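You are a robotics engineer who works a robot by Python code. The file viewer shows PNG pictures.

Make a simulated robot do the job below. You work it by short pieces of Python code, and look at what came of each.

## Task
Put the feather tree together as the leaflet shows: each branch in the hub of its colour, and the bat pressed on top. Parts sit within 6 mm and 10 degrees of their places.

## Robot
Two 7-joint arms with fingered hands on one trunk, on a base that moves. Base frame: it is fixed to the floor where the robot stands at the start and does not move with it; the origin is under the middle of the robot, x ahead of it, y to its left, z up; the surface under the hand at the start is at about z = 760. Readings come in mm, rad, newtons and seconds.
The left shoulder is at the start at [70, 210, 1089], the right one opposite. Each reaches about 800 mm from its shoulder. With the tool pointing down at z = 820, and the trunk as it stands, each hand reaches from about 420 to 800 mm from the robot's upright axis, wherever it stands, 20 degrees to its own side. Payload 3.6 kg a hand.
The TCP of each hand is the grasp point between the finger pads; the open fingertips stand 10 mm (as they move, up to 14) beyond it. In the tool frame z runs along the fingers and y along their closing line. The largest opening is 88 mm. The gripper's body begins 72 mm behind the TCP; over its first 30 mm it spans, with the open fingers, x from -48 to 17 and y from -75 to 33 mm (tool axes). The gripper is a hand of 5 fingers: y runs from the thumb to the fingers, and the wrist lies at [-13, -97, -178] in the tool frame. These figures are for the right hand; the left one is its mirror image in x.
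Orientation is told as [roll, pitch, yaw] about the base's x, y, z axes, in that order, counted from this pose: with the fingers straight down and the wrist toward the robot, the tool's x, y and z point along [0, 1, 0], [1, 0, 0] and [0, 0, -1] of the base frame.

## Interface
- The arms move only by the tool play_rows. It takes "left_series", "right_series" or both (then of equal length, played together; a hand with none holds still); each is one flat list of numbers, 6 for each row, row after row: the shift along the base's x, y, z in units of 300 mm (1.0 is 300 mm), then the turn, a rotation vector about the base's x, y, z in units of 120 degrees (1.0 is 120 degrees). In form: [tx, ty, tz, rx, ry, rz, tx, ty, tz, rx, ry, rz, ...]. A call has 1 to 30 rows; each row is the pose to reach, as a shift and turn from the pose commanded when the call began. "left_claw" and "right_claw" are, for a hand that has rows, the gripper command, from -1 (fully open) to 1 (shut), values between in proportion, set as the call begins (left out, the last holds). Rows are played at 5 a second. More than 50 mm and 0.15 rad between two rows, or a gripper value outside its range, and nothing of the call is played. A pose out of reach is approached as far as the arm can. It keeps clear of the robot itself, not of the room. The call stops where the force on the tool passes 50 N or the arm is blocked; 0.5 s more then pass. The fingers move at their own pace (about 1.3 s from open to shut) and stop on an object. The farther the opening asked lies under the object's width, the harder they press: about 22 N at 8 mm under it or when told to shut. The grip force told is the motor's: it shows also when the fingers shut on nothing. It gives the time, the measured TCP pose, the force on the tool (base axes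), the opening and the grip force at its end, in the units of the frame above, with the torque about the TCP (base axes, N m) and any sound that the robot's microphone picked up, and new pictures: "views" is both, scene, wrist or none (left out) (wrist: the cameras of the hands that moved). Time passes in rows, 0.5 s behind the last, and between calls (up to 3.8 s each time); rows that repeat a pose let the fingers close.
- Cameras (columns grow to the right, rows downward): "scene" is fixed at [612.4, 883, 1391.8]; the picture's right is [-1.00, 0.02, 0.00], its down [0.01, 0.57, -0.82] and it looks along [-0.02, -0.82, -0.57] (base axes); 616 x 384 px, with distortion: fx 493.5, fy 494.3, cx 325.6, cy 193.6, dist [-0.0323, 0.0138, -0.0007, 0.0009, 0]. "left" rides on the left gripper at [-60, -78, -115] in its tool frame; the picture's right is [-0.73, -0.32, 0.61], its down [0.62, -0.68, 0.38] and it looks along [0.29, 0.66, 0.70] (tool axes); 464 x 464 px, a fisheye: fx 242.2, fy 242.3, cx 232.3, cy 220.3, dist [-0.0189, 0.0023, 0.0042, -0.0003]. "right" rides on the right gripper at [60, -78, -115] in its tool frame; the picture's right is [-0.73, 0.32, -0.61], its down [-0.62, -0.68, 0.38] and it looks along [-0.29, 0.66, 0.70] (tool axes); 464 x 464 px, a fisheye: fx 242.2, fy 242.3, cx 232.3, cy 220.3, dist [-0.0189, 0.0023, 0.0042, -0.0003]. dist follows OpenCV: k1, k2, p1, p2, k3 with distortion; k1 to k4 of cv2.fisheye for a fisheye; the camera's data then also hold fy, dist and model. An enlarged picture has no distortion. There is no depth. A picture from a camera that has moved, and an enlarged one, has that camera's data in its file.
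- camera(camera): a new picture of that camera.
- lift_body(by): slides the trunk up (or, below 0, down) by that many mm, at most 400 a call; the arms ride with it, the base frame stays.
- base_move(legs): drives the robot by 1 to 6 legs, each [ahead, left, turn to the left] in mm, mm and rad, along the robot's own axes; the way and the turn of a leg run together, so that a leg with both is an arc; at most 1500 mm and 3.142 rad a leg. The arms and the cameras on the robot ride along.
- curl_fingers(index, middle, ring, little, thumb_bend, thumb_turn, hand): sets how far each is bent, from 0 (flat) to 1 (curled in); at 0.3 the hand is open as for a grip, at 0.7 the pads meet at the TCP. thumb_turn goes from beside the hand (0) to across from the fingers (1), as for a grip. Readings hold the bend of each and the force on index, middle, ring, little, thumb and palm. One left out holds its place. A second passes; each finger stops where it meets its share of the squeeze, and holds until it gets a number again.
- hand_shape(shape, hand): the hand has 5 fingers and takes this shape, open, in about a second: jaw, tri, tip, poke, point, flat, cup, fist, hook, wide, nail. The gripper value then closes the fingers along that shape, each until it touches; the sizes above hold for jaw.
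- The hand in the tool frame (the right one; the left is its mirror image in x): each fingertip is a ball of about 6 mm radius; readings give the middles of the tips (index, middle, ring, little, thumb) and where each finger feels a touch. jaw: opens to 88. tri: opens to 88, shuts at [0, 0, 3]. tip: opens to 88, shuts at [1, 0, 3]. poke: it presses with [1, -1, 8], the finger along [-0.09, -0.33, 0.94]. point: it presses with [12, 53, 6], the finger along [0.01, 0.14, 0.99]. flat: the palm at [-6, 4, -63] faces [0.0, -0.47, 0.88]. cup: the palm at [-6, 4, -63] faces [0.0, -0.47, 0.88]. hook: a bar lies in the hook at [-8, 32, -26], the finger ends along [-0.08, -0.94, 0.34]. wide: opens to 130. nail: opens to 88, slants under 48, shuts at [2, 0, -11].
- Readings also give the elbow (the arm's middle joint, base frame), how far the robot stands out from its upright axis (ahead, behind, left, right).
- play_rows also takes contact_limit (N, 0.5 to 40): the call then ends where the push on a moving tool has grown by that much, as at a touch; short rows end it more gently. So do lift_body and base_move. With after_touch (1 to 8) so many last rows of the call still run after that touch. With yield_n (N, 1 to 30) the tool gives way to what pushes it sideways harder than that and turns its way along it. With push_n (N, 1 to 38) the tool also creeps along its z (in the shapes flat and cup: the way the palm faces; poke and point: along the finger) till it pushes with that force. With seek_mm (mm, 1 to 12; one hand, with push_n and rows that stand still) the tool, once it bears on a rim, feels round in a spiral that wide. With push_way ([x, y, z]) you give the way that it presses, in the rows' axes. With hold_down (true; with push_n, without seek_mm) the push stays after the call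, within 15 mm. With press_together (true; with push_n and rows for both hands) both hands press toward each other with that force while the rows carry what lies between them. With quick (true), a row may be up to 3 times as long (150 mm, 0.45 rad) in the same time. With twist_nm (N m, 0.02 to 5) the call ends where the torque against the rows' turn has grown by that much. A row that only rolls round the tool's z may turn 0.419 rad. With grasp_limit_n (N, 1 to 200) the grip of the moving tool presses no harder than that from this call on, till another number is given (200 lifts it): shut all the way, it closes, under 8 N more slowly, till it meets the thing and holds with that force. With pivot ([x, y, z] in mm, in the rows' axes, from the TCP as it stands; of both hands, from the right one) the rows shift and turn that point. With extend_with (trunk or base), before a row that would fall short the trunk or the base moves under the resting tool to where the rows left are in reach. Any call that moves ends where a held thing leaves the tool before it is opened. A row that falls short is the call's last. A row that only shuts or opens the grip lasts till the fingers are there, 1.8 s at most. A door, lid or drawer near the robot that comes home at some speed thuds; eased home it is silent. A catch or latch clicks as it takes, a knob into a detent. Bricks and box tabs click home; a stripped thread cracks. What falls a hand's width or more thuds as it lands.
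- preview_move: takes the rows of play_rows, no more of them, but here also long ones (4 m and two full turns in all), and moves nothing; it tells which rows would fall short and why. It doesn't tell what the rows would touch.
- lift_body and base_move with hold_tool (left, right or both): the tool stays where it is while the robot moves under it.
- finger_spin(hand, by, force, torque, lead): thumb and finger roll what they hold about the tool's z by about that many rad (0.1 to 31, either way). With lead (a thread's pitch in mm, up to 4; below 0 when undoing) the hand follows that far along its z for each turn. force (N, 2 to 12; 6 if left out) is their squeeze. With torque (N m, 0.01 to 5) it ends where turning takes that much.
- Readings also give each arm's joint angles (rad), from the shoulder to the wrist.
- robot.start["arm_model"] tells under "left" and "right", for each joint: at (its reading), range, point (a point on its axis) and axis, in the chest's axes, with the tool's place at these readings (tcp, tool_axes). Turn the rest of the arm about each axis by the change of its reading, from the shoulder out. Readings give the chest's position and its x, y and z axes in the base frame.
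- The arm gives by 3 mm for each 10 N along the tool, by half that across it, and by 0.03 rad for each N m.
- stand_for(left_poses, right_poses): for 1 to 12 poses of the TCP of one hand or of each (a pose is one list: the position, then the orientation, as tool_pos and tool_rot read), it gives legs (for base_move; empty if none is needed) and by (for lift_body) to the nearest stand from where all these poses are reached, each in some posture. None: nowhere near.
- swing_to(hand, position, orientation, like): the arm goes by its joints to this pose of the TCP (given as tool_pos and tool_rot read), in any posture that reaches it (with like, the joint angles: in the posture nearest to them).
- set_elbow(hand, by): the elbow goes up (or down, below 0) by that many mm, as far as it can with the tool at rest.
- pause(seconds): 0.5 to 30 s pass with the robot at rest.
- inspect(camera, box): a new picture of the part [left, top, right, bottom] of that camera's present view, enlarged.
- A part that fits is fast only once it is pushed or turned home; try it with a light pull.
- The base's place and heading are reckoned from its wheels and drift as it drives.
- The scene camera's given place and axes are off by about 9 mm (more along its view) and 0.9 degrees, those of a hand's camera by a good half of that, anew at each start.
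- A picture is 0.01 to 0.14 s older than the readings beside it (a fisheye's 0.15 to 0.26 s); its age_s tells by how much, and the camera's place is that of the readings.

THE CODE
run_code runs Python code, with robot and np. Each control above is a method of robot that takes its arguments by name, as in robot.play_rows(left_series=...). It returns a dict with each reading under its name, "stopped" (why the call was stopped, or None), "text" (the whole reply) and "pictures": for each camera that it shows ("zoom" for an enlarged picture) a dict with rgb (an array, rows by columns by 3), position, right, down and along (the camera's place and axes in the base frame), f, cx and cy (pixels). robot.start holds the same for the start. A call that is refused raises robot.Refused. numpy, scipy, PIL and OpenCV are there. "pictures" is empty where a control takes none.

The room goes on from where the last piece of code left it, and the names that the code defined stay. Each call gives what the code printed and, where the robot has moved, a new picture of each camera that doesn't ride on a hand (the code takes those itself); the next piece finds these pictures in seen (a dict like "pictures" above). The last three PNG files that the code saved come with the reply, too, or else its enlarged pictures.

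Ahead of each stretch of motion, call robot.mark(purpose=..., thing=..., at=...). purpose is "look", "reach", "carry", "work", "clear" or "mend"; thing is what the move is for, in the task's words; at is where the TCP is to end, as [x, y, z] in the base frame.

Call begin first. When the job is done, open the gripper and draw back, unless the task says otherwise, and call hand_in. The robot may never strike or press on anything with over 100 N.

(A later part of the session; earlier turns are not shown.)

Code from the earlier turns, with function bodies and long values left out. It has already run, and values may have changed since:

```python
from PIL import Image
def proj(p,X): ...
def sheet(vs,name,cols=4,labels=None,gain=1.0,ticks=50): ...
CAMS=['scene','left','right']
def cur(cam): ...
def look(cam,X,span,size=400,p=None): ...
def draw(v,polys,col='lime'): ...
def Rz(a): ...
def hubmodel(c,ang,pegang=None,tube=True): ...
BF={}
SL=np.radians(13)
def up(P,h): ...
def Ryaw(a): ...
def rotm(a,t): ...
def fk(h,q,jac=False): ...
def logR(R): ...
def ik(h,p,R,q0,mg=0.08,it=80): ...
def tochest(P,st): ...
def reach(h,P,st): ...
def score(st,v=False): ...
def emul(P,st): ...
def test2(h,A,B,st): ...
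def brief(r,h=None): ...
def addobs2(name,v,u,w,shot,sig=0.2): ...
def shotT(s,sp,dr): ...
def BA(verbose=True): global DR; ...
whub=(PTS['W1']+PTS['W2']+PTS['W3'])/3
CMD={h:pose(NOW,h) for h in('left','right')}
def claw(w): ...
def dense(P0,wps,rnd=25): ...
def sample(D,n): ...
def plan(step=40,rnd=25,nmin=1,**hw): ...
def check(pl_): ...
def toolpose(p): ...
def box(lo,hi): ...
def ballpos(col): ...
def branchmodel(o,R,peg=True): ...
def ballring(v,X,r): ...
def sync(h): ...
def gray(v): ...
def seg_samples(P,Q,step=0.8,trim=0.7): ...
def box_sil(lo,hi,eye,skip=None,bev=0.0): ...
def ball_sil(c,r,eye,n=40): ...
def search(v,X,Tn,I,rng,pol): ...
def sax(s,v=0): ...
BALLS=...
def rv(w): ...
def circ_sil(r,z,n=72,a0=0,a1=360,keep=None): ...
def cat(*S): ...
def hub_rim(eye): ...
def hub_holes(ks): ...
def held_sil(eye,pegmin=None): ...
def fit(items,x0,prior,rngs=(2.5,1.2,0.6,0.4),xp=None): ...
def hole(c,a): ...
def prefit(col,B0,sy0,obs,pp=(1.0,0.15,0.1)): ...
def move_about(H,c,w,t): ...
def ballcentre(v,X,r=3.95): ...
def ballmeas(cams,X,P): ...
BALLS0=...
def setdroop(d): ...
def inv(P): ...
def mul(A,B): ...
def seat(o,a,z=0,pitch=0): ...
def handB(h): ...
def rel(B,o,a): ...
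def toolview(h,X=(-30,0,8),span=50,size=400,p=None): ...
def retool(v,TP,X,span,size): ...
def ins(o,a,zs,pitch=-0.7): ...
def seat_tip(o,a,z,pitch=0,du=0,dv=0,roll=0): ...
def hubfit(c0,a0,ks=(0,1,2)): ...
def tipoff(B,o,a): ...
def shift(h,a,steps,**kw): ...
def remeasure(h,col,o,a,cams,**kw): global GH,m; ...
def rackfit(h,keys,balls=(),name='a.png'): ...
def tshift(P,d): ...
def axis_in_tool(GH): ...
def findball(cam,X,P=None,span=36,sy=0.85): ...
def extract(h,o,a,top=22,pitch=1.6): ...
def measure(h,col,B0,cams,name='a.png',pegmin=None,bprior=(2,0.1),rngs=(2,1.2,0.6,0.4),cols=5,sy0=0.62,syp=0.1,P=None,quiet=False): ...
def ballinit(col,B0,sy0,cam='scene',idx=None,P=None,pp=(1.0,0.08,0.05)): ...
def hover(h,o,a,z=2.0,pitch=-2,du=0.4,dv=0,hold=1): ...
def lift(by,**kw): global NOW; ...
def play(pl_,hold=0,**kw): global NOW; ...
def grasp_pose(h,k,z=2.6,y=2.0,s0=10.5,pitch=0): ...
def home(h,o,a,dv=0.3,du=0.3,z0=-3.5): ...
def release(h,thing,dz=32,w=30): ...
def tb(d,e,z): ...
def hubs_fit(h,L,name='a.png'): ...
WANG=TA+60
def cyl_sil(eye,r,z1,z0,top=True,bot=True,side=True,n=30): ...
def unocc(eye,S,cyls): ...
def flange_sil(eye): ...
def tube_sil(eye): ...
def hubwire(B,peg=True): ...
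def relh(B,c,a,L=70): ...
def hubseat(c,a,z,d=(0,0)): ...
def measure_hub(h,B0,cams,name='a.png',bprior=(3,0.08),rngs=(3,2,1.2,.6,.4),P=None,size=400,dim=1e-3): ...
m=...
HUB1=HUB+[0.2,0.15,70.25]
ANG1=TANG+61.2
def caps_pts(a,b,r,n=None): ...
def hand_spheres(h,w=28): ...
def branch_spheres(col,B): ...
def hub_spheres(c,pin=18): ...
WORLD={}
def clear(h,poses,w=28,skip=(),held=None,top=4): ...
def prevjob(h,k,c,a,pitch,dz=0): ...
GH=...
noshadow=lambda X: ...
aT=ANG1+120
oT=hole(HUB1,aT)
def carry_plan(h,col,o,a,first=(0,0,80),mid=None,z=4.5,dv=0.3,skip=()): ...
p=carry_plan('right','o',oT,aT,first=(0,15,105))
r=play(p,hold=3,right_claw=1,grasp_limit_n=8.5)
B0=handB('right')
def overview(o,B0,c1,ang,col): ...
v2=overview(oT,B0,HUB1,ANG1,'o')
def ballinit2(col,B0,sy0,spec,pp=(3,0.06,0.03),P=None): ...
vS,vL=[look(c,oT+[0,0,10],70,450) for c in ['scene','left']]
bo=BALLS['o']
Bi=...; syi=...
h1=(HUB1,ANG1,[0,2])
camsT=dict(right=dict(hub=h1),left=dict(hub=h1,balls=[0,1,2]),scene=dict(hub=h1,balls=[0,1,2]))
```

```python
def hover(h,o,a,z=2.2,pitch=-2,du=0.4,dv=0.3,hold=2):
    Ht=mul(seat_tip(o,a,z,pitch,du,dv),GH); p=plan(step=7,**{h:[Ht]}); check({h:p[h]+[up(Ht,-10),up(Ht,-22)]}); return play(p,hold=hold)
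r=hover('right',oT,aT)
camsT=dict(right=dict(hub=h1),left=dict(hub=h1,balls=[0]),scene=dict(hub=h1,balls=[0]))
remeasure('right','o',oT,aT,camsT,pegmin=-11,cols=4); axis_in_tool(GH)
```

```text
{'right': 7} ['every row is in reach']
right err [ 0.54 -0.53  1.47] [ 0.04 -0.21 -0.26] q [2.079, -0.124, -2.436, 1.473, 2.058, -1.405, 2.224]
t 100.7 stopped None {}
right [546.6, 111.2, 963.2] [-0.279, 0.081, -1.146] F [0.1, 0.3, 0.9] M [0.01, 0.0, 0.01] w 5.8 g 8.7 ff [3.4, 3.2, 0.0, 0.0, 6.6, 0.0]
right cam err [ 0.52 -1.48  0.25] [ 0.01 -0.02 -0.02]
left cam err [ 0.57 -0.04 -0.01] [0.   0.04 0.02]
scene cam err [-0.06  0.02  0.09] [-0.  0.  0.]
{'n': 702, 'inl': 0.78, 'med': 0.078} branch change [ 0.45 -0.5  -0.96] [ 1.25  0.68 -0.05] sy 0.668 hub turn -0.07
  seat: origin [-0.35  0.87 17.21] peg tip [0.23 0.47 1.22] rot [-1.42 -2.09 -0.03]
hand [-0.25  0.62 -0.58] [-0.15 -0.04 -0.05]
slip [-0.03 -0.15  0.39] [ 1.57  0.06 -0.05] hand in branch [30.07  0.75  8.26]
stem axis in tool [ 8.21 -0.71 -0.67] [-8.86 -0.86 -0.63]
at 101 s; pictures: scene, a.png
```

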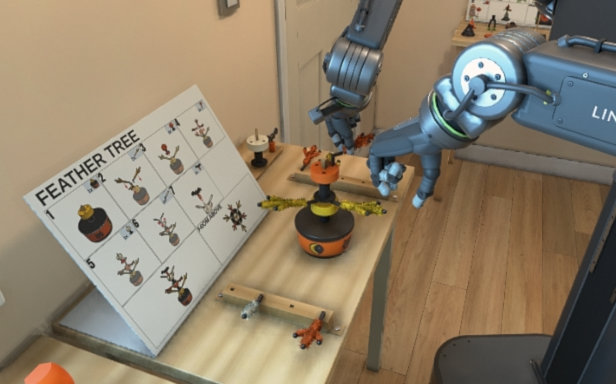

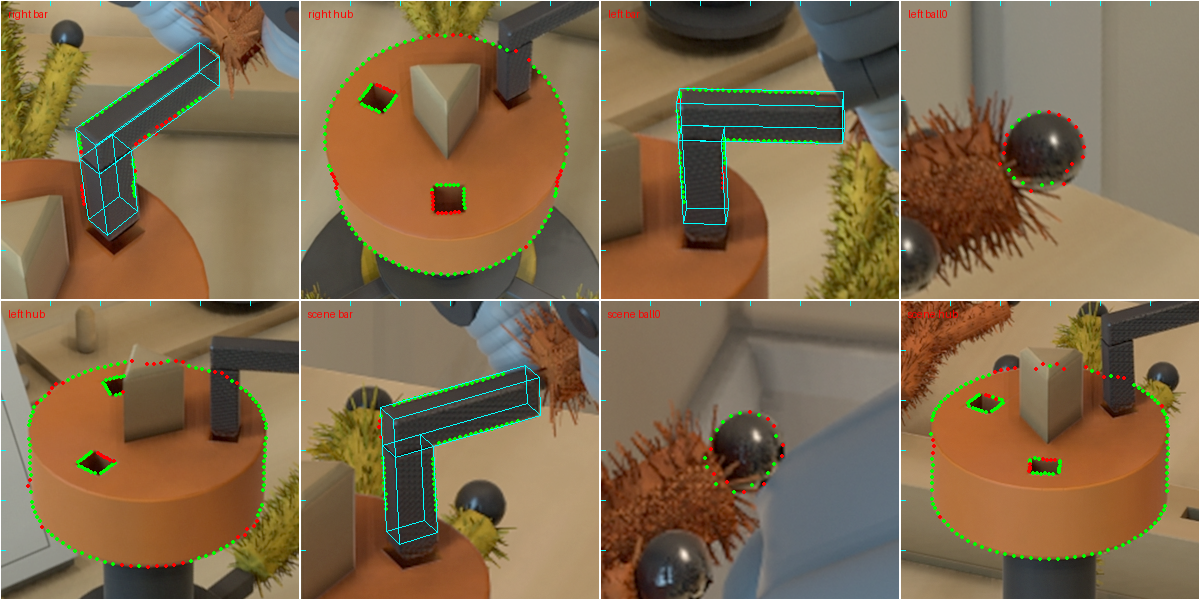

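```python
def start_in(h,o,a,du=0.4,dv=0.4,depth=3.5):
    t=tipoff(m['B'],o,a); d=np.array([du-t[0],dv-t[1],0])
    return shift(h,a,[d+[0,0,-0.3*max(t[2],0)],d+[0,0,-t[2]-0.7],d+[0,0,-t[2]-depth]],contact_limit=2.5)
r=start_in('right',oT,aT)
remeasure('right','o',oT,aT,camsT,pegmin=-9,cols=4)
```

```text
right err [-0.26 -1.27  1.76] [ 0.13 -0.19 -0.1 ] q [2.072, -0.124, -2.44, 1.477, 2.053, -1.398, 2.231]
t 101.8 stopped None {}
right [546.1, 110.0, 958.2] [-0.279, 0.08, -1.144] F [0.6, 0.4, 0.3] M [0.01, 0.04, 0.02] w 5.7 g 8.1 ff [3.5, 3.2, 0.0, 0.0, 6.7, 0.0]
right cam err [-0.06 -1.49 -0.58] [0.06 0.06 0.03]
left cam err [-0.43  0.53  1.66] [0.02 0.2  0.09]
scene cam err [-0.38 -0.23  0.04] [-0. -0. -0.]
{'n': 688, 'inl': 0.71, 'med': 0.084} branch change [ 0.12 -0.81  1.04] [ 2.    0.2  -0.87] sy 0.669 hub turn -0.02
  seat: origin [ 0.02  1.69 13.69] peg tip [ 0.4   0.76 -2.27] rot [-3.33 -1.41 -0.86]
hand [0.31 0.56 1.43] [ 0.04 -0.05 -0.03]
slip [ 0.01 -0.22  0.58] [ 1.91 -0.62  0.75] hand in branch [30.08  0.53  8.84]
at 102 s; pictures: scene, a.png
```

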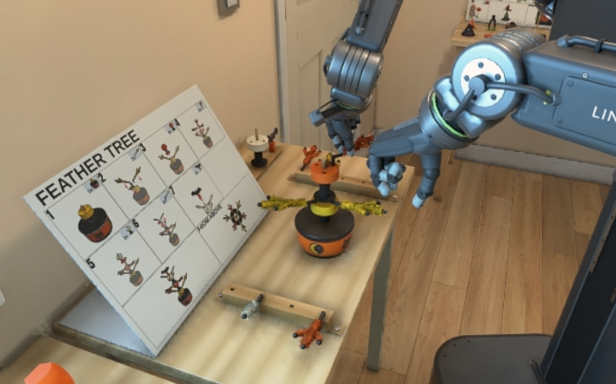

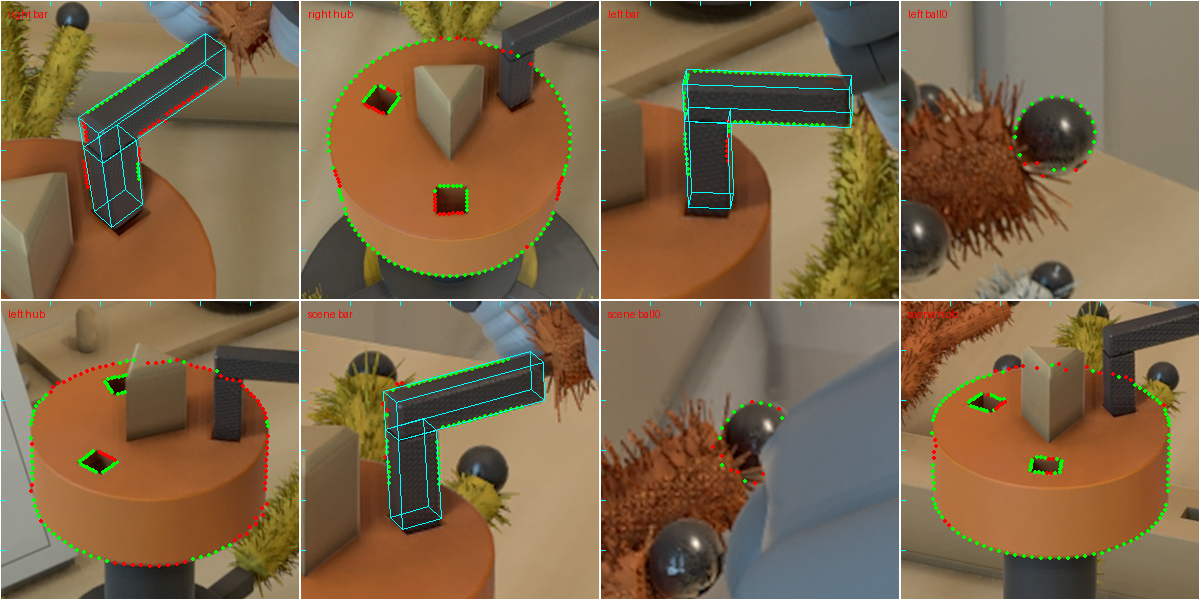

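```python
def home(h,o,a,dv=0.3,du=0.3,z0=-3.5,roll=0):
    rows=[mul(seat_tip(o,a,z,pt,du,dv,roll),GH) for z,pt in[(z0,-1.6),(z0-3,-1.8),(-10.5,-1.8),(-14,-1.8),(-16.4,-1.8)]]
    check({h:rows}); return play({h:rows},contact_limit=2.5)
r=home('right',oT,aT,dv=0.5,roll=-0.7,z0=-3)
remeasure('right','o',oT,aT,camsT,pegmin=0,cols=4)
sheet([look(c,oT+[0,0,4],40,450) for c in CAMS],'b.png',cols=3,gain=1.6)
```

```text
{'right': 5} ['every row is in reach']
right err [-1.18 -0.53  0.61] [ 0.12 -0.1  -0.36] q [2.037, -0.166, -2.461, 1.454, 2.026, -1.407, 2.255]
t 103.4 stopped None {}
right [545.0, 111.1, 944.6] [-0.286, 0.035, -1.134] F [-0.6, -0.2, 0.9] M [0.04, 0.02, -0.03] w 4.9 g 8.6 ff [3.3, 3.5, 0.0, 0.0, 6.8, 0.1]
right cam err [-0.85 -1.59  0.15] [-0.04 -0.02 -0.01]
left cam err [-0.22  0.43  0.53] [-0.01  0.07  0.05]
scene cam err [-0.41  0.17  0.1 ] [-0. -0. -0.]
{'n': 597, 'inl': 0.75, 'med': 0.075} branch change [-0.51 -0.1  -0.13] [ 2.01 -0.65  0.34] sy 0.67 hub turn -0.3
  seat: origin [ 0.22  0.39 -0.16] peg tip [  0.32  -0.23 -16.14] rot [-2.24 -0.36  0.38]
hand [ 0.51  0.47 -0.94] [ 0.03 -0.04 -0.19]
slip [-0.14  0.36 -0.4 ] [ 1.53 -1.38 -0.6 ] hand in branch [29.94  0.89  8.44]
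at 103 s; pictures: scene, a.png, b.png
```

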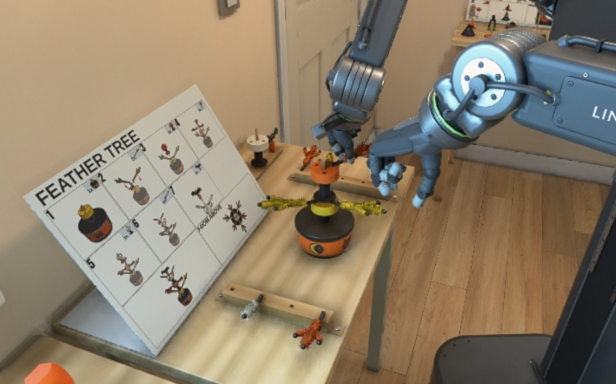

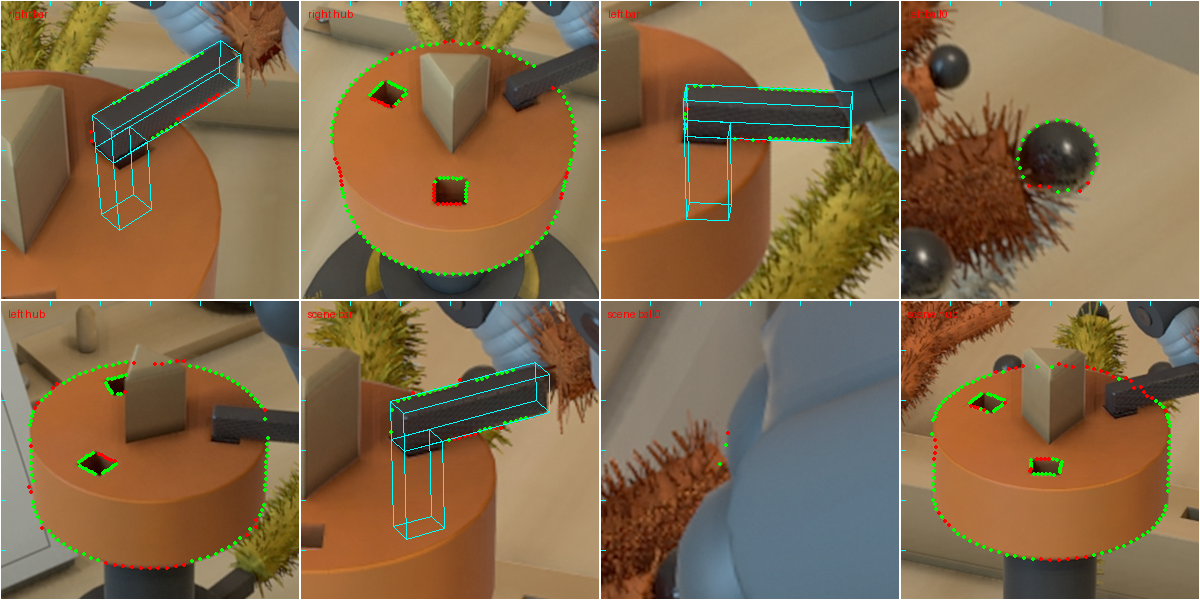

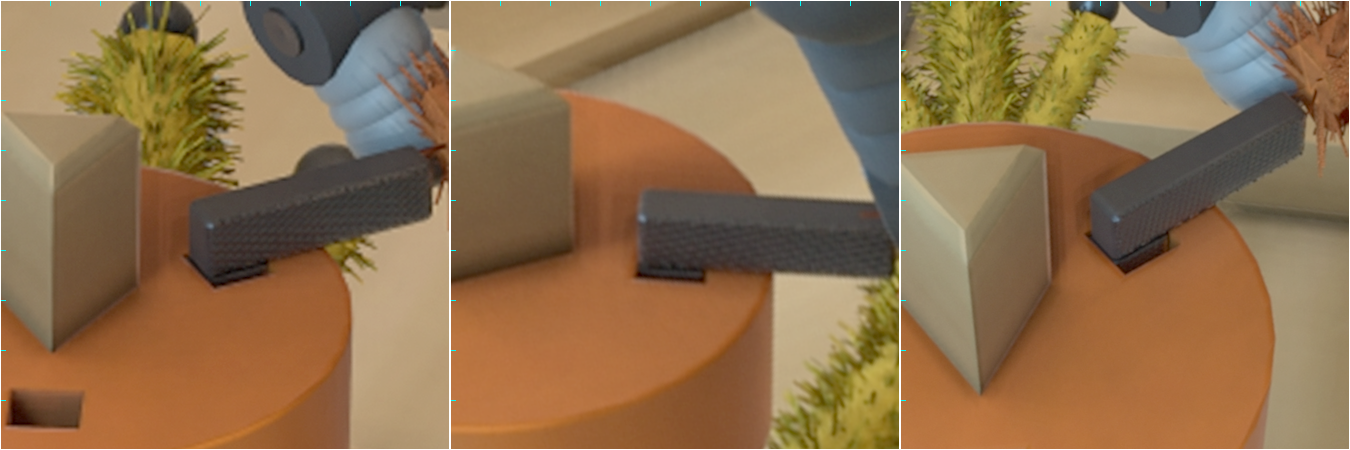

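```python
WORLD['O1']=branch_spheres('o',(oT,Rz(aT)))
check({'right':[up(CMD['right'],z) for z in(8,20,34)]})
r=release('right','orange branch',dz=34)
sheet([look(c,HUB1+[-15,-5,4],130,450) for c in CAMS],'b.png',cols=3,gain=1.5)
k='Ro2'; o,a=BF[k]; A=grasp_pose('right',k,z=2.8,y=2.0,s0=10,pitch=18); H=CMD['right']
p=plan(right=[(H[0]+[5,-30,22],H[1]),up(A,150),up(A,14)],step=42); check({'right':p['right']+[A,up(A,-4)]}); print(clear('right',p['right']+[A],w=28,skip=[k],top=6))
```

```text
{'right': 3} ['every row is in reach']
right err [ 0.28 -0.59 -0.05] [ 0.09 -0.06 -0.17] q [2.131, -0.173, -2.468, 1.473, 2.101, -1.415, 2.203]
t 105.9 stopped None {}
right [546.2, 110.4, 977.0] [-0.286, 0.035, -1.134] F [0.1, -0.2, 0.3] M [0.0, 0.02, -0.01] w 29.7 g 0.0 ff [0.1, 0.0, 0.0, 0.0, 0.1, 0.1]
{'right': 15} ['every row is in reach']
[(('thumb', 'Rw2'), 17, 13), (('thumb', 'O1'), 26, 0), (('fing', 'O1'), 31, 0), (('cam', 'Y2'), 33, 13), (('fing', 'whub'), 41, 13), (('palm', 'whub'), 41, 13)]
at 106 s; pictures: scene, b.png
```

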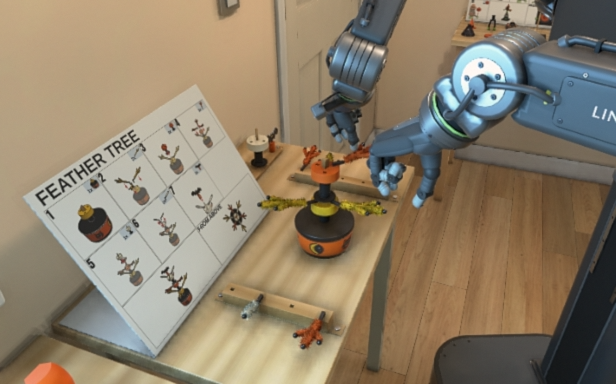

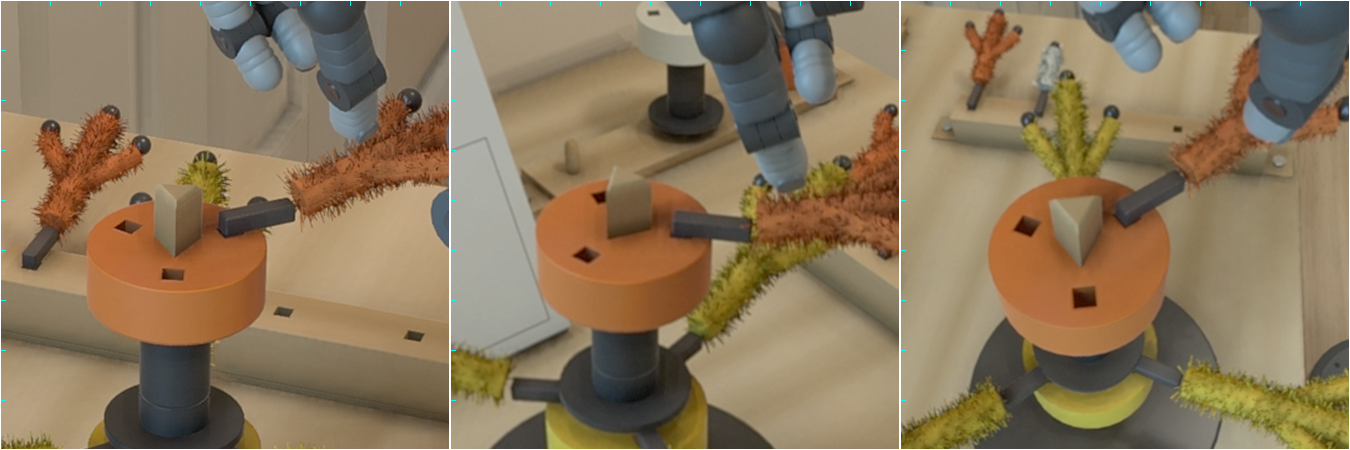

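```python
robot.mark(purpose='reach',thing='orange branch',at=[float(x) for x in A[0]])
r=play(p,hold=2,right_claw=claw(27)); print(r['right_fingertips'])
TT=rackfit('right',['Ro2','Rw2','Rw1'],[('Rw2',0),('Ro2',2)])
```

```text
right err [-1.69 -0.75  0.15] [-0.14  0.08 -0.21] q [1.571, 0.649, -2.187, 1.368, 1.244, -1.044, 1.262]
t 109.2 stopped None {}
right [622.6, -131.5, 811.0] [-0.241, 0.306, -0.447] F [-0.5, -0.4, 0.0] M [0.0, 0.04, -0.01] w 27.7 g 0.0 ff [0.0, 0.0, 0.0, 0.1, 0.1, 0.1]
[[7.1, 19.6, 3.0], [-7.4, 18.7, 3.1], [-20.7, -6.4, -46.1], [-30.8, -7.1, -52.9], [0.5, -20.1, 2.5]]
fit [-0.47 -1.42 -0.22] [ 0.09  0.14 -0.01] {'n': 120, 'inl': 0.85, 'med': 0.038} true-cmd [-0.89  0.56 -1.04]
at 109 s; pictures: scene, a.png, w.png
```

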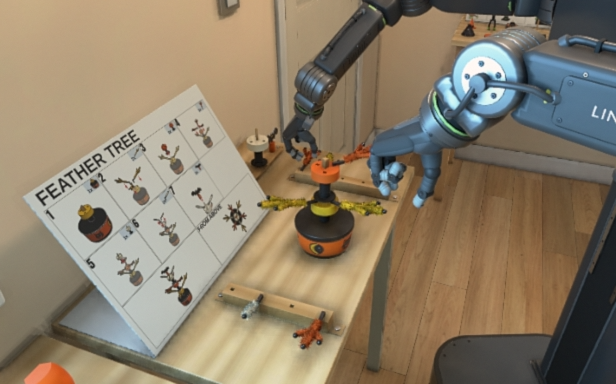

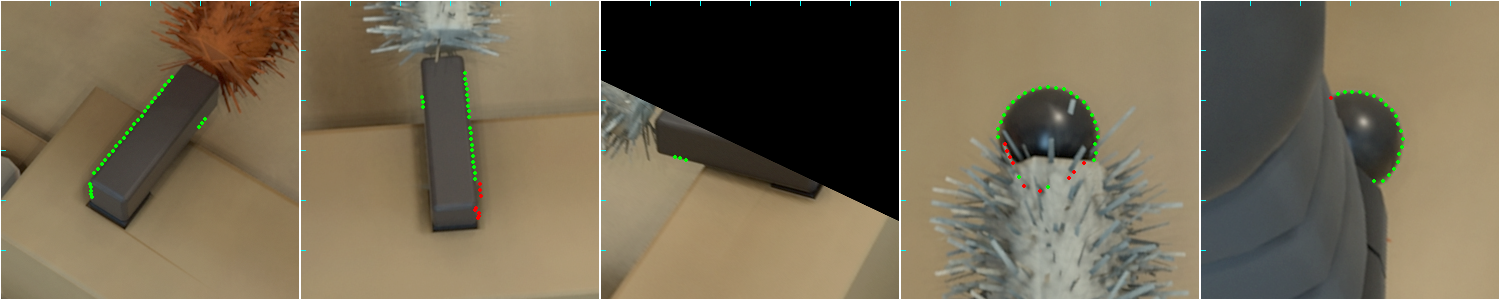

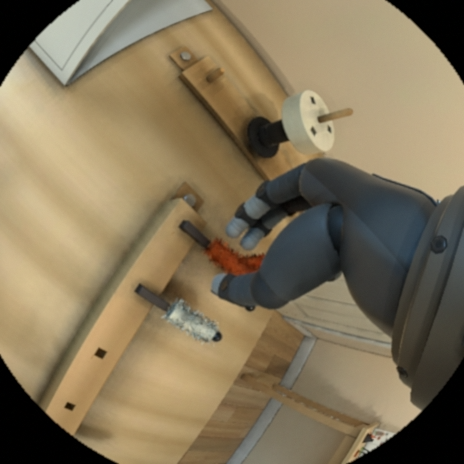

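```python
def rackfit(h,keys,balls=(),name='a.png',hubs=()):
    p=cur(h); TP=toolpose(p); items=[];vs=[]
    def mk(o,R): return lambda x:(rv(x[3:])@R,TP[0]+rv(x[3:])@(o-TP[0])+x[:3])
    for k in keys:
        o,a=BF[k]; R=Rz(a)
        try:
            v=look(h,o+R@[8,0,3],40,300,p); vs.append(v)
            items.append((v,mk(o,R),lambda eye:box_sil([-3,-3,0.2],[20,3,6.2],eye,skip=lambda X:(X[:,0]>17)|((X[:,2]<1)&(X[:,0]<14)),bev=0.12),1))
        except Exception as e: print(k,e)
    for k,i in balls:
        o,a=BF[k]; R=Rz(a); b=BALLS0[k[1]][i]
        try: v=look(h,o+R@b,24,300,p); vs.append(v); items.append((v,mk(o,R),lambda eye,b=b:ball_sil(b,3.97,eye),1))
        except Exception as e: print(k,i,e)
    for o,a in hubs:
        v=look(h,o-[0,0,6],66,300,p); vs.append(v); items.append((v,mk(o,Rz(a)),hub_rim,0))
    x,info=fit(items,np.zeros(6),np.array([1.5,1.5,1.5,.002,.002,.002]),(3,2,1.2,.6,.4))
    if name: sheet(vs,name,cols=min(len(vs),5),gain=1.4)
    Q=rv(x[3:]); true=(TP[0]-Q.T@x[:3],Q.T@TP[1]); print('fit',x[:3],np.degrees(x[3:]),info,'true-cmd',true[0]-CMD[h][0]); return true
CMD['right']=TT
r=play({'right':[up(A,8),up(A,2.5),A]},hold=1)
TT=rackfit('right',['Ro2','Rw2'],[('Rw2',0),('Ro2',2)],name='b.png',hubs=[(whub,WANG)]); e=A[1].T@(TT[0]-A[0]); print('in tool axes',e)
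if np.abs(e).max()<2:
    CMD['right']=TT
    r=play({'right':[tshift(A,(0,-0.4,0)),tshift(A,(0,-0.4,0.3))]},hold=3,right_claw=1,grasp_limit_n=7.5); print(r['right_fingertips'],r['right_touch'],r.get('right_mean force'))
    GH=mul(inv((o,Rz(a))),CMD['right'])
    cams=dict(right=dict(rack=['Rw2'],rballs=[('Rw2',0)],balls=[2],keep=noshadow),scene=dict(keep=noshadow,balls=[0,2]))
    remeasure('right','o',o,a,cams,pegmin=0,sy0=0.88,syp=0.02,B0=(o,Rz(a)@rv(np.radians([0,0,-3.5]))),rngs=(4,3,2,1.2,.6,.4),bprior=(0.4,0.03),cols=4); axis_in_tool(GH)
```

```text
right err [ 0.71 -0.55  2.45] [ 0.38  0.27 -0.16] q [1.538, 0.637, -2.182, 1.33, 1.244, -1.018, 1.25]
t 110.7 stopped None {}
right [625.0, -131.3, 799.3] [-0.234, 0.313, -0.444] F [0.5, -0.4, 0.7] M [-0.01, 0.01, 0.02] w 27.7 g 0.0 ff [0.0, 0.1, 0.0, 0.0, 0.0, 0.0]
fit [-0.13 -1.84 -0.37] [-0.   -0.11  0.01] {'n': 233, 'inl': 0.85, 'med': 0.065} true-cmd [ 0.73 -0.57  0.21]
in tool axes [-0.3   0.8  -0.42]
right err [-0.94 -0.09  1.11] [ 0.38  0.27 -0.16] q [1.511, 0.653, -2.131, 1.337, 1.213, -1.045, 1.246]
t 112.3 stopped None {}
right [622.9, -130.7, 797.8] [-0.234, 0.313, -0.444] F [0.2, -0.2, 0.0] M [-0.08, -0.02, -0.01] w 7.9 g 7.5 ff [4.1, 2.7, 0.0, 0.0, 6.1, 0.1]
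[[7.6, 9.9, 3.6], [-7.9, 8.6, 3.4], [-20.6, -5.8, -49.6], [-30.3, -7.0, -54.7], [1.0, -11.9, 2.0]] [[8.4, 6.2, 4.3], [-7.1, 3.3, 4.7], None, None, [-0.1, -7.9, 3.9]] [1.27, -0.51, 0.28]
right cam err [-0.05 -1.67  1.17] [ 0.    0.02 -0.01]
scene cam err [ 0.08 -0.16  0.09] [-0.  0.  0.]
{'n': 173, 'inl': 0.83, 'med': 0.04} branch change [-0.35  0.27 -0.11] [-1.33 -1.85 -1.89] sy 0.912 hub turn 0.0
  seat: origin [-0.05  0.19 -0.21] peg tip [  0.12   0.8  -16.2 ] rot [ 2.23 -0.5  -5.39]
hand [-0.25  0.33  0.26] [ 0.25  0.15 -0.07]
slip [-0.11  3.33  0.2 ] [-2.47  0.67  5.32] hand in branch [28.93  1.82 11.99]
stem axis in tool [8.04 0.17 3.59] [-8.94 -1.61  3.67]
at 112 s; pictures: scene, b.png, a.png
```

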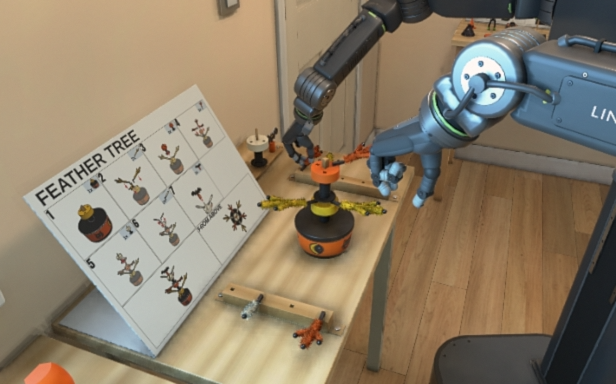

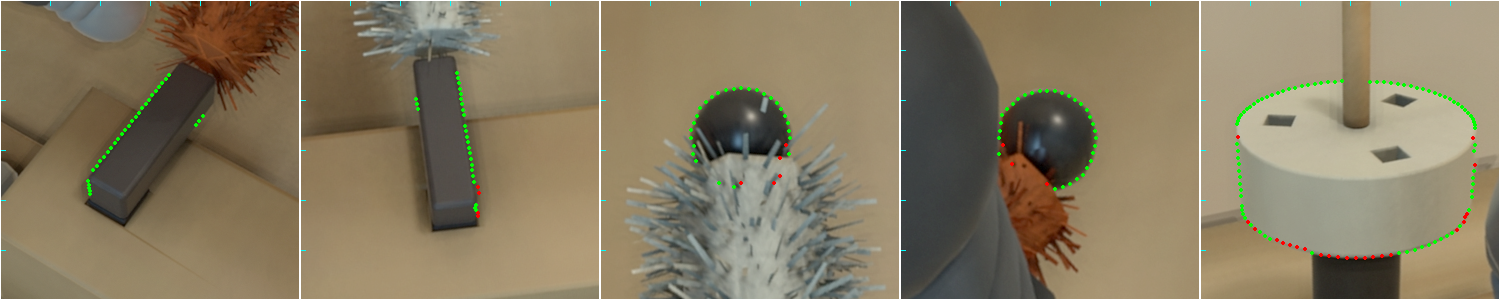

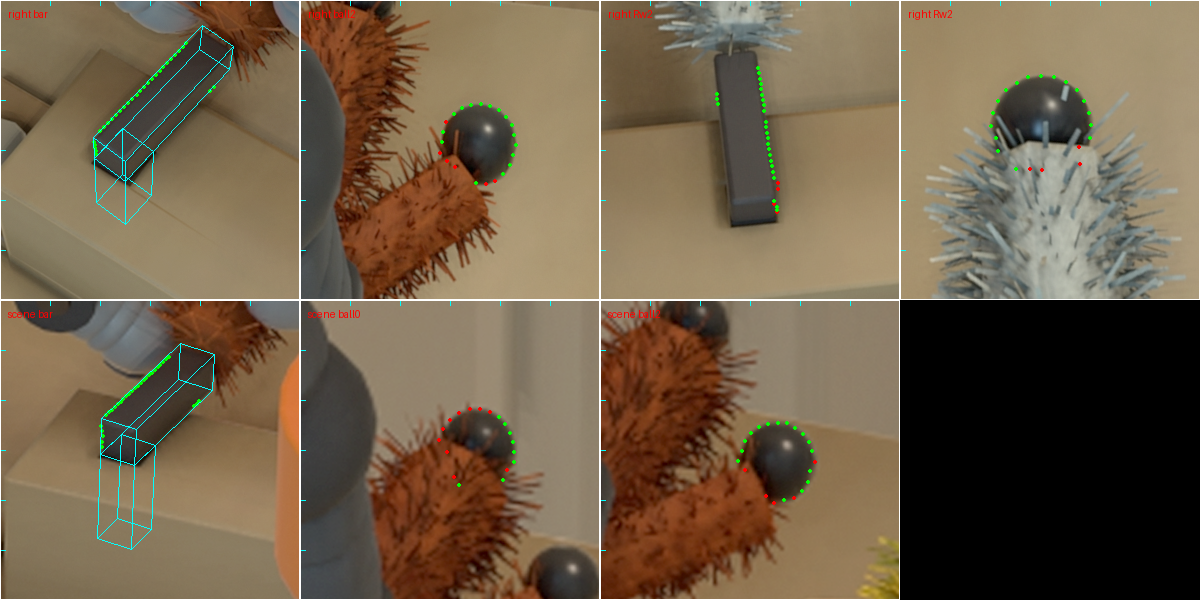

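```python
import inspect as _i
h='right'; axis_in_tool(GH)
vs=[look('right',o+Rz(a)@[15,0,8],60,450),look('scene',o+Rz(a)@[25,0,10],100,450)]
sheet(vs,'a.png',cols=2,gain=1.4)
print(BALLS['o'],SL)
```

```text
stem axis in tool [8.04 0.17 3.59] [-8.94 -1.61  3.67]
[array([84.12,  0.  , 22.54]), array([67.75, 19.  , 20.66]), array([ 67.75, -19.  ,  20.66])] 0.22689280275926285
at 112 s; pictures: a.png
```

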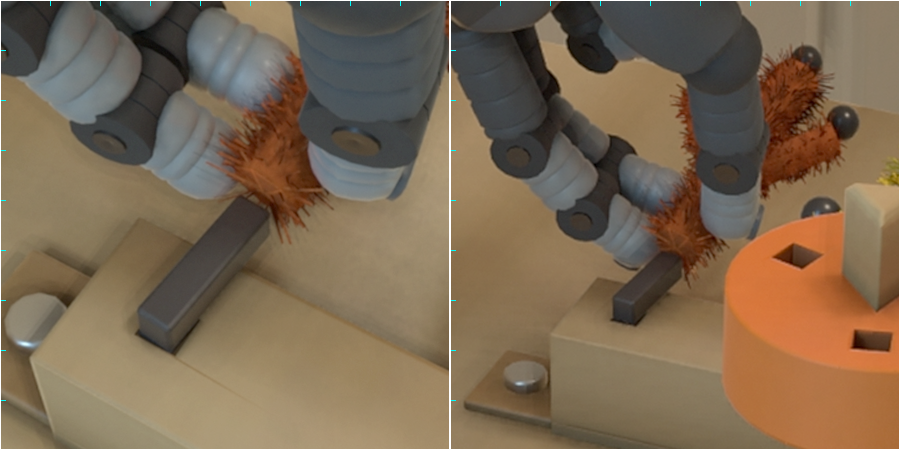

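```python
H=CMD[h]; 
robot.mark(purpose='reach',thing='orange branch',at=[float(x) for x in tshift(H,(0,0,2.3))[0]])
r=play({h:[H,tshift(H,(0,0,1.2)),tshift(H,(0,0,2.4))]},grasp_limit_n=1.5,contact_limit=4)
print(r['right_fingertips'],r['right_touch'])
```

```text
right err [0.05 0.4  1.88] [ 0.08  0.02 -0.1 ] q [1.506, 0.653, -2.131, 1.333, 1.211, -1.042, 1.248]
t 113.6 stopped None {}
right [623.4, -130.3, 796.6] [-0.234, 0.311, -0.444] F [1.8, 0.5, 3.0] M [0.02, -0.02, -0.02] w 10.8 g 1.7 ff [1.9, 0.7, 0.1, 0.0, 2.2, 0.1]
[[6.4, 8.6, 3.1], [-7.0, 8.4, 3.0], [-21.1, -5.4, -49.8], [-31.3, -6.5, -54.6], [-0.1, -13.0, 1.7]] [[7.6, 4.9, 3.6], [-5.4, 2.9, 4.5], None, None, [-0.7, -8.2, 2.5]]
at 114 s; pictures: scene
```

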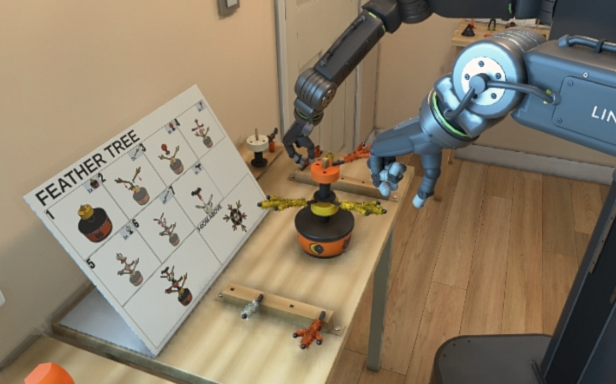

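```python
camsR=dict(right=dict(rack=['Rw1'],balls=[],keep=noshadow),scene=dict(keep=noshadow,balls=[0,1]))
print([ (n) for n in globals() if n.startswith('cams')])
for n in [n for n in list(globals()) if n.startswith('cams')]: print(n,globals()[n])
vs=[look('right',o+Rz(a)@[15,0,8],60,450),look('scene',o+Rz(a)@[25,0,10],100,450),cur('right')]
sheet(vs[:2],'a.png',cols=2,gain=1.4); Image.fromarray(vs[2]['rgb']).resize((928,928)).save('b.png')
```

```text
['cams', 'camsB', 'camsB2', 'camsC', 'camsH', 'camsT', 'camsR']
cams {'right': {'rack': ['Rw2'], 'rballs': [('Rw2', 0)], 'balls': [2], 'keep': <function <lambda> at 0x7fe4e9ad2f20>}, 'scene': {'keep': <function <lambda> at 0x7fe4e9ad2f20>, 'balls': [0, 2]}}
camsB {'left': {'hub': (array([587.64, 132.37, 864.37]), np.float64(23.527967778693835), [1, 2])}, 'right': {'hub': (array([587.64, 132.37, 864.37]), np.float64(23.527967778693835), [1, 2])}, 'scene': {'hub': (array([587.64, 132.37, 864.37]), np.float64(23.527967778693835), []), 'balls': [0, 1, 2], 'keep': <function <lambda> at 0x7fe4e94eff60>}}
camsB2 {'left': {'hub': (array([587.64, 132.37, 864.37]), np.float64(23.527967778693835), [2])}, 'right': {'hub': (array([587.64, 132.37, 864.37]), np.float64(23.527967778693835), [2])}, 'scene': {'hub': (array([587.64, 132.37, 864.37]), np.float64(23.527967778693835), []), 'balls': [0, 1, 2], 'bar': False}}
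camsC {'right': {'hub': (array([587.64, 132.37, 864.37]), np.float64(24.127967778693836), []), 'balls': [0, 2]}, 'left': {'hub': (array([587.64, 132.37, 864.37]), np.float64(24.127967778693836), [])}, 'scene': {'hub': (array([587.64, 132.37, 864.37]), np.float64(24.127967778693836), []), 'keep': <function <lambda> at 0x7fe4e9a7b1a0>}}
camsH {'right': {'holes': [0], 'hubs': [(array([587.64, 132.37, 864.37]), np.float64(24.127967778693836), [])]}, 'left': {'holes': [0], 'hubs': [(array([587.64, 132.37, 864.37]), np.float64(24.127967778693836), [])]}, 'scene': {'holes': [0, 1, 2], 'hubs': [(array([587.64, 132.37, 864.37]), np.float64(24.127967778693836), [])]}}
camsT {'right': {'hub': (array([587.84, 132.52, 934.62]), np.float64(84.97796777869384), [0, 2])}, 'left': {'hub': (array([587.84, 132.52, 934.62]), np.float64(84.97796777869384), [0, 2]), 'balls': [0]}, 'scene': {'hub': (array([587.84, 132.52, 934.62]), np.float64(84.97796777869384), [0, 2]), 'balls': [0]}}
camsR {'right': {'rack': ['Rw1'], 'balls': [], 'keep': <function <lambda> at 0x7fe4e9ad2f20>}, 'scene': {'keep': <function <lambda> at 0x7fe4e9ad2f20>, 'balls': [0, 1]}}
at 114 s; pictures: a.png, b.png
```

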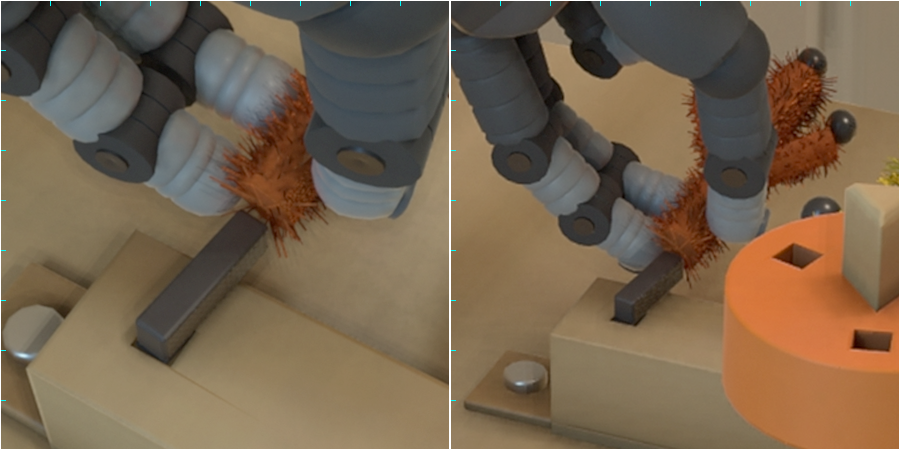

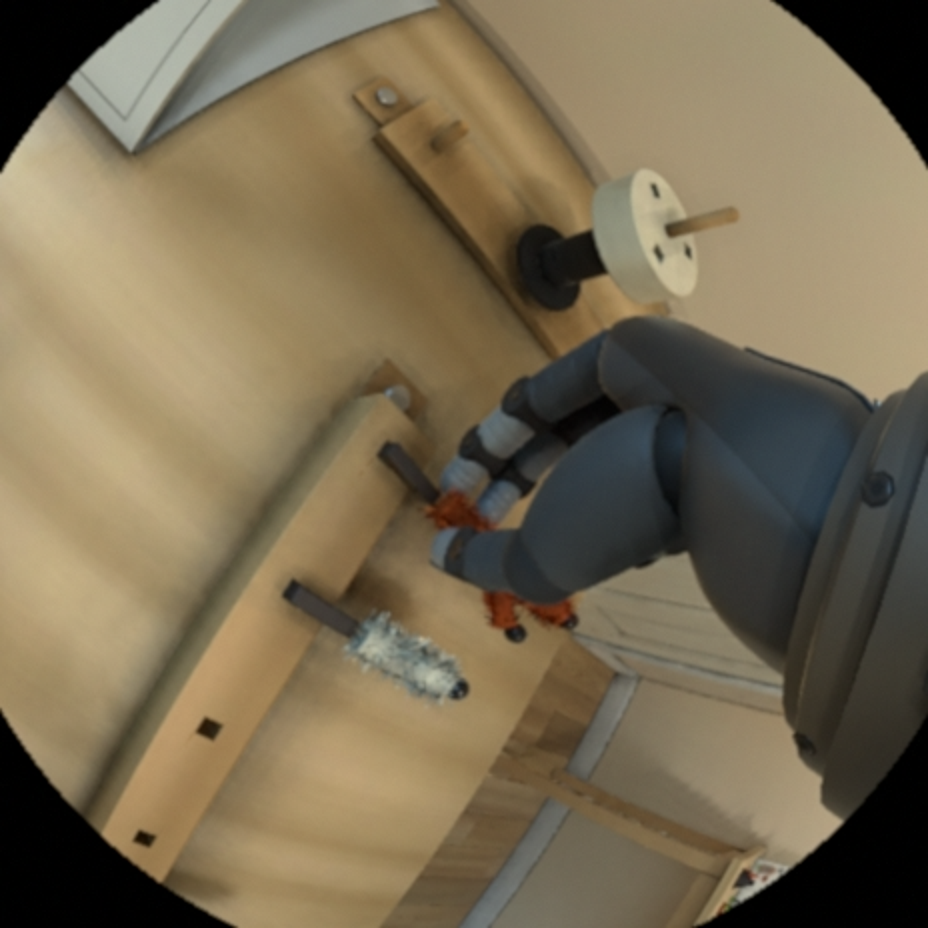

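```python
Bprev=m['B']
remeasure(h,'o',o,a,cams,pegmin=0,sy0=.9,syp=.03,B0=Bprev,bprior=(.4,.03)); axis_in_tool(GH)
```

```text
right cam err [ 0.79 -0.37 -0.36] [0.01 0.04 0.01]
scene cam err [-0.02 -0.62  0.38] [-0.  0.  0.]
{'n': 175, 'inl': 0.73, 'med': 0.08} branch change [-0.18  0.52 -0.3 ] [-0.35 -1.24 -0.29] sy 0.87 hub turn 0.0
  seat: origin [-0.47 -0.02 -0.44] peg tip [ -0.33   0.95 -16.41] rot [ 3.5  -0.33 -5.69]
hand [0.57 0.19 0.26] [ 0.04 -0.08 -0.03]
slip [ 1.46  0.11 -1.64] [-1.21 -0.16  0.28] hand in branch [30.39  1.93 10.35]
stem axis in tool [ 9.13 -0.35  1.76] [-7.83 -2.27  1.94]
at 114 s; pictures: a.png
```

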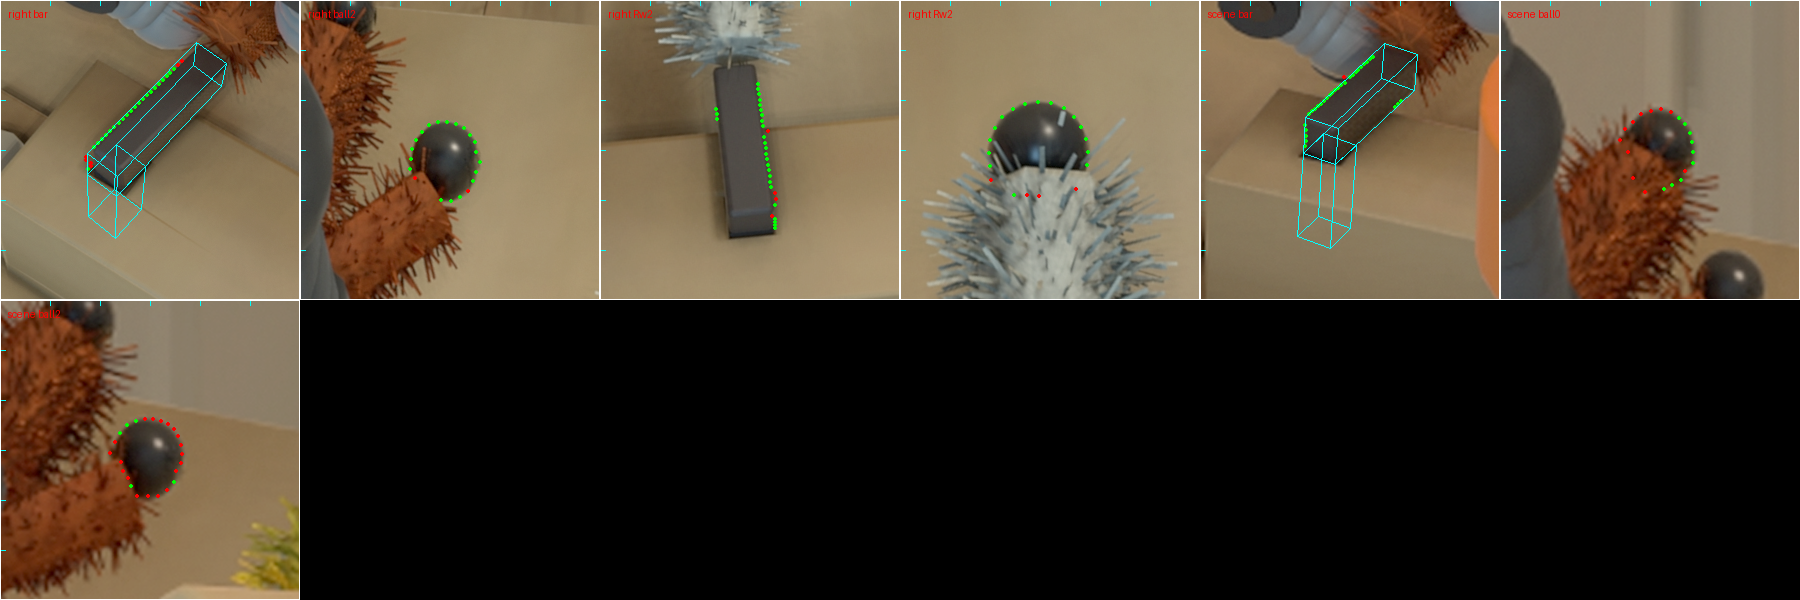

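```python
H=CMD[h]
r=play({h:[H,H]},grasp_limit_n=7.5,right_claw=1)
print(r['right_fingertips'],r['right_touch'])
remeasure(h,'o',o,a,cams,pegmin=0,sy0=.85,syp=.04,B0=m['B'],bprior=(.4,.03)); axis_in_tool(GH)
```

```text
right err [-0.22  1.49  1.51] [ 0.04  0.09 -0.07] q [1.506, 0.653, -2.131, 1.335, 1.21, -1.042, 1.25]
t 114.6 stopped None {}
right [623.1, -129.8, 796.5] [-0.234, 0.311, -0.444] F [1.8, -0.4, 3.4] M [-0.02, 0.0, -0.02] w 7.0 g 7.7 ff [4.8, 2.5, 0.1, 0.1, 6.8, 0.0]
[[7.0, 9.4, 3.8], [-8.1, 7.0, 2.7], [-21.7, -5.1, -54.4], [-29.7, -4.8, -57.9], [-0.9, -11.4, 2.8]] [[7.9, 5.0, 3.2], [-7.1, 3.3, 2.8], None, None, [-0.1, -6.2, 3.5]]
right cam err [ 0.66 -0.35 -0.2 ] [0.01 0.01 0.01]
scene cam err [ 0.23 -0.29  0.16] [-0.  0.  0.]
{'n': 174, 'inl': 0.78, 'med': 0.073} branch change [-0.04 -0.03  0.11] [ 2.3  -0.37  0.84] sy 0.822 hub turn -0.0
  seat: origin [-0.56 -0.29  0.25] peg tip [ -1.07   0.54 -15.72] rot [ 2.91  1.95 -4.91]
hand [-0.34 -0.41 -0.25] [-0.    0.01 -0.01]
slip [-0.62 -0.72  0.27] [ 0.69 -2.28 -0.72] hand in branch [29.77  1.22 10.63]
stem axis in tool [8.57 0.15 1.63] [-8.42 -1.3   2.36]
at 115 s; pictures: scene, a.png
```

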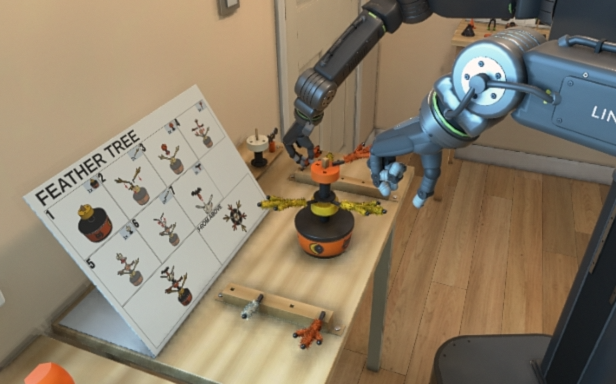

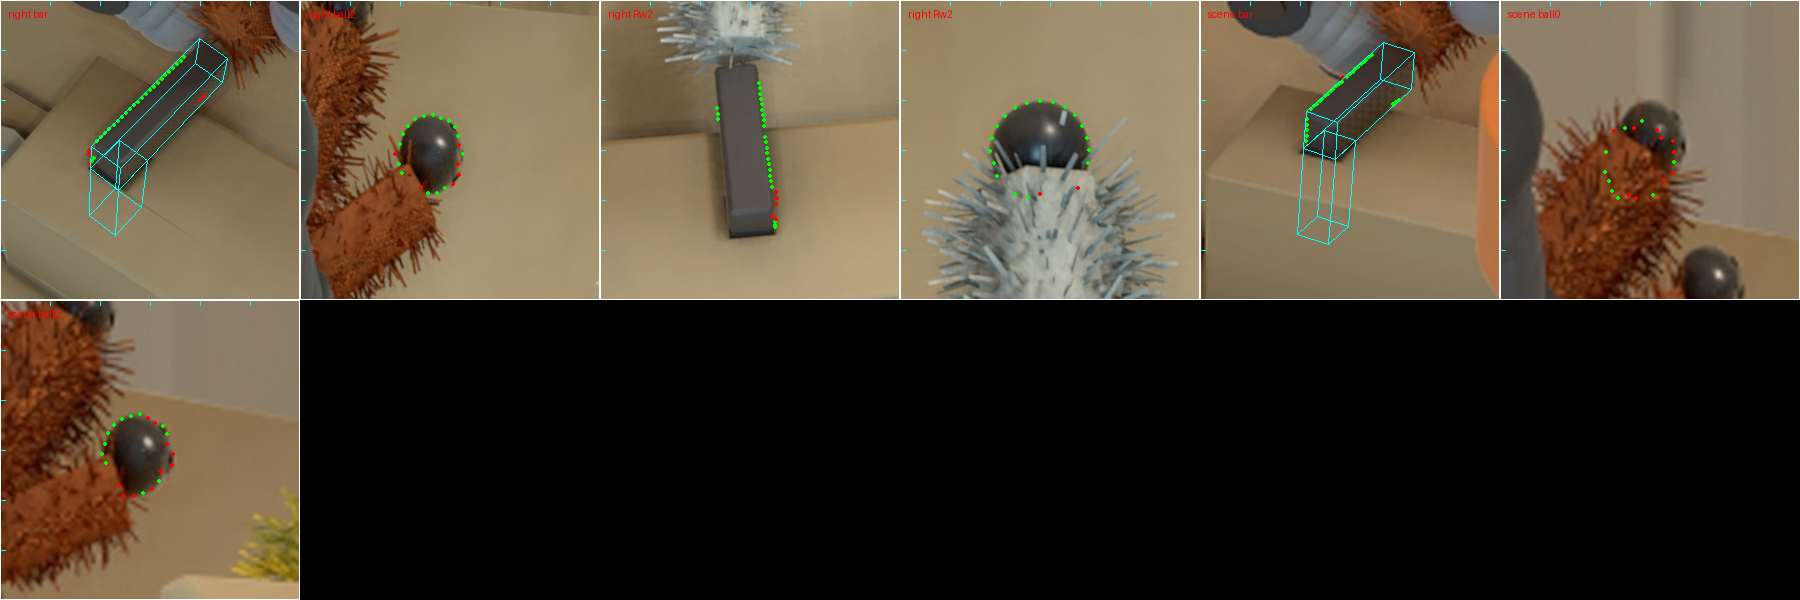

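```python
B1,sy1=ballinit2('o',(o,Rz(a)@rv(np.radians([2.5,0,-5]))),0.8,dict(scene=[0,2],right=[2]),pp=(0.4,0.06,0.08)); rel(B1,o,a)
remeasure(h,'o',o,a,cams,pegmin=0,sy0=sy1,syp=.04,B0=B1,bprior=(.4,.03),rngs=(1.2,.8,.6,.4)); axis_in_tool(GH)
```

```text
scene ball 2 not found 0.23
prefit cost 23.6 sy 1.258
  seat: origin [-0.31  0.03 -0.13] peg tip [ -0.75   2.25 -15.97] rot [8.02 1.25 4.57]
right cam err [ 0.32 -1.1  -0.94] [ 0.   -0.    0.01]
scene cam err [-0.04 -0.14  0.08] [-0.  0.  0.]
{'n': 139, 'inl': 0.61, 'med': 0.099} branch change [-0.37  0.06 -0.05] [ 0.26 -0.83  0.35] sy 1.217 hub turn -0.0
  seat: origin [-0.26 -0.39 -0.05] peg tip [ -0.86   2.01 -15.86] rot [8.72 1.79 4.89]
hand [-0.82  0.05  0.74] [ 0.01  0.01 -0.  ]
slip [-1.34 -3.68  1.23] [-5.66 -0.34 -9.89] hand in branch [28.43 -2.46 11.85]
stem axis in tool [7.62 3.29 1.75] [-9.42  4.13  1.58]
at 115 s; pictures: a.png
```

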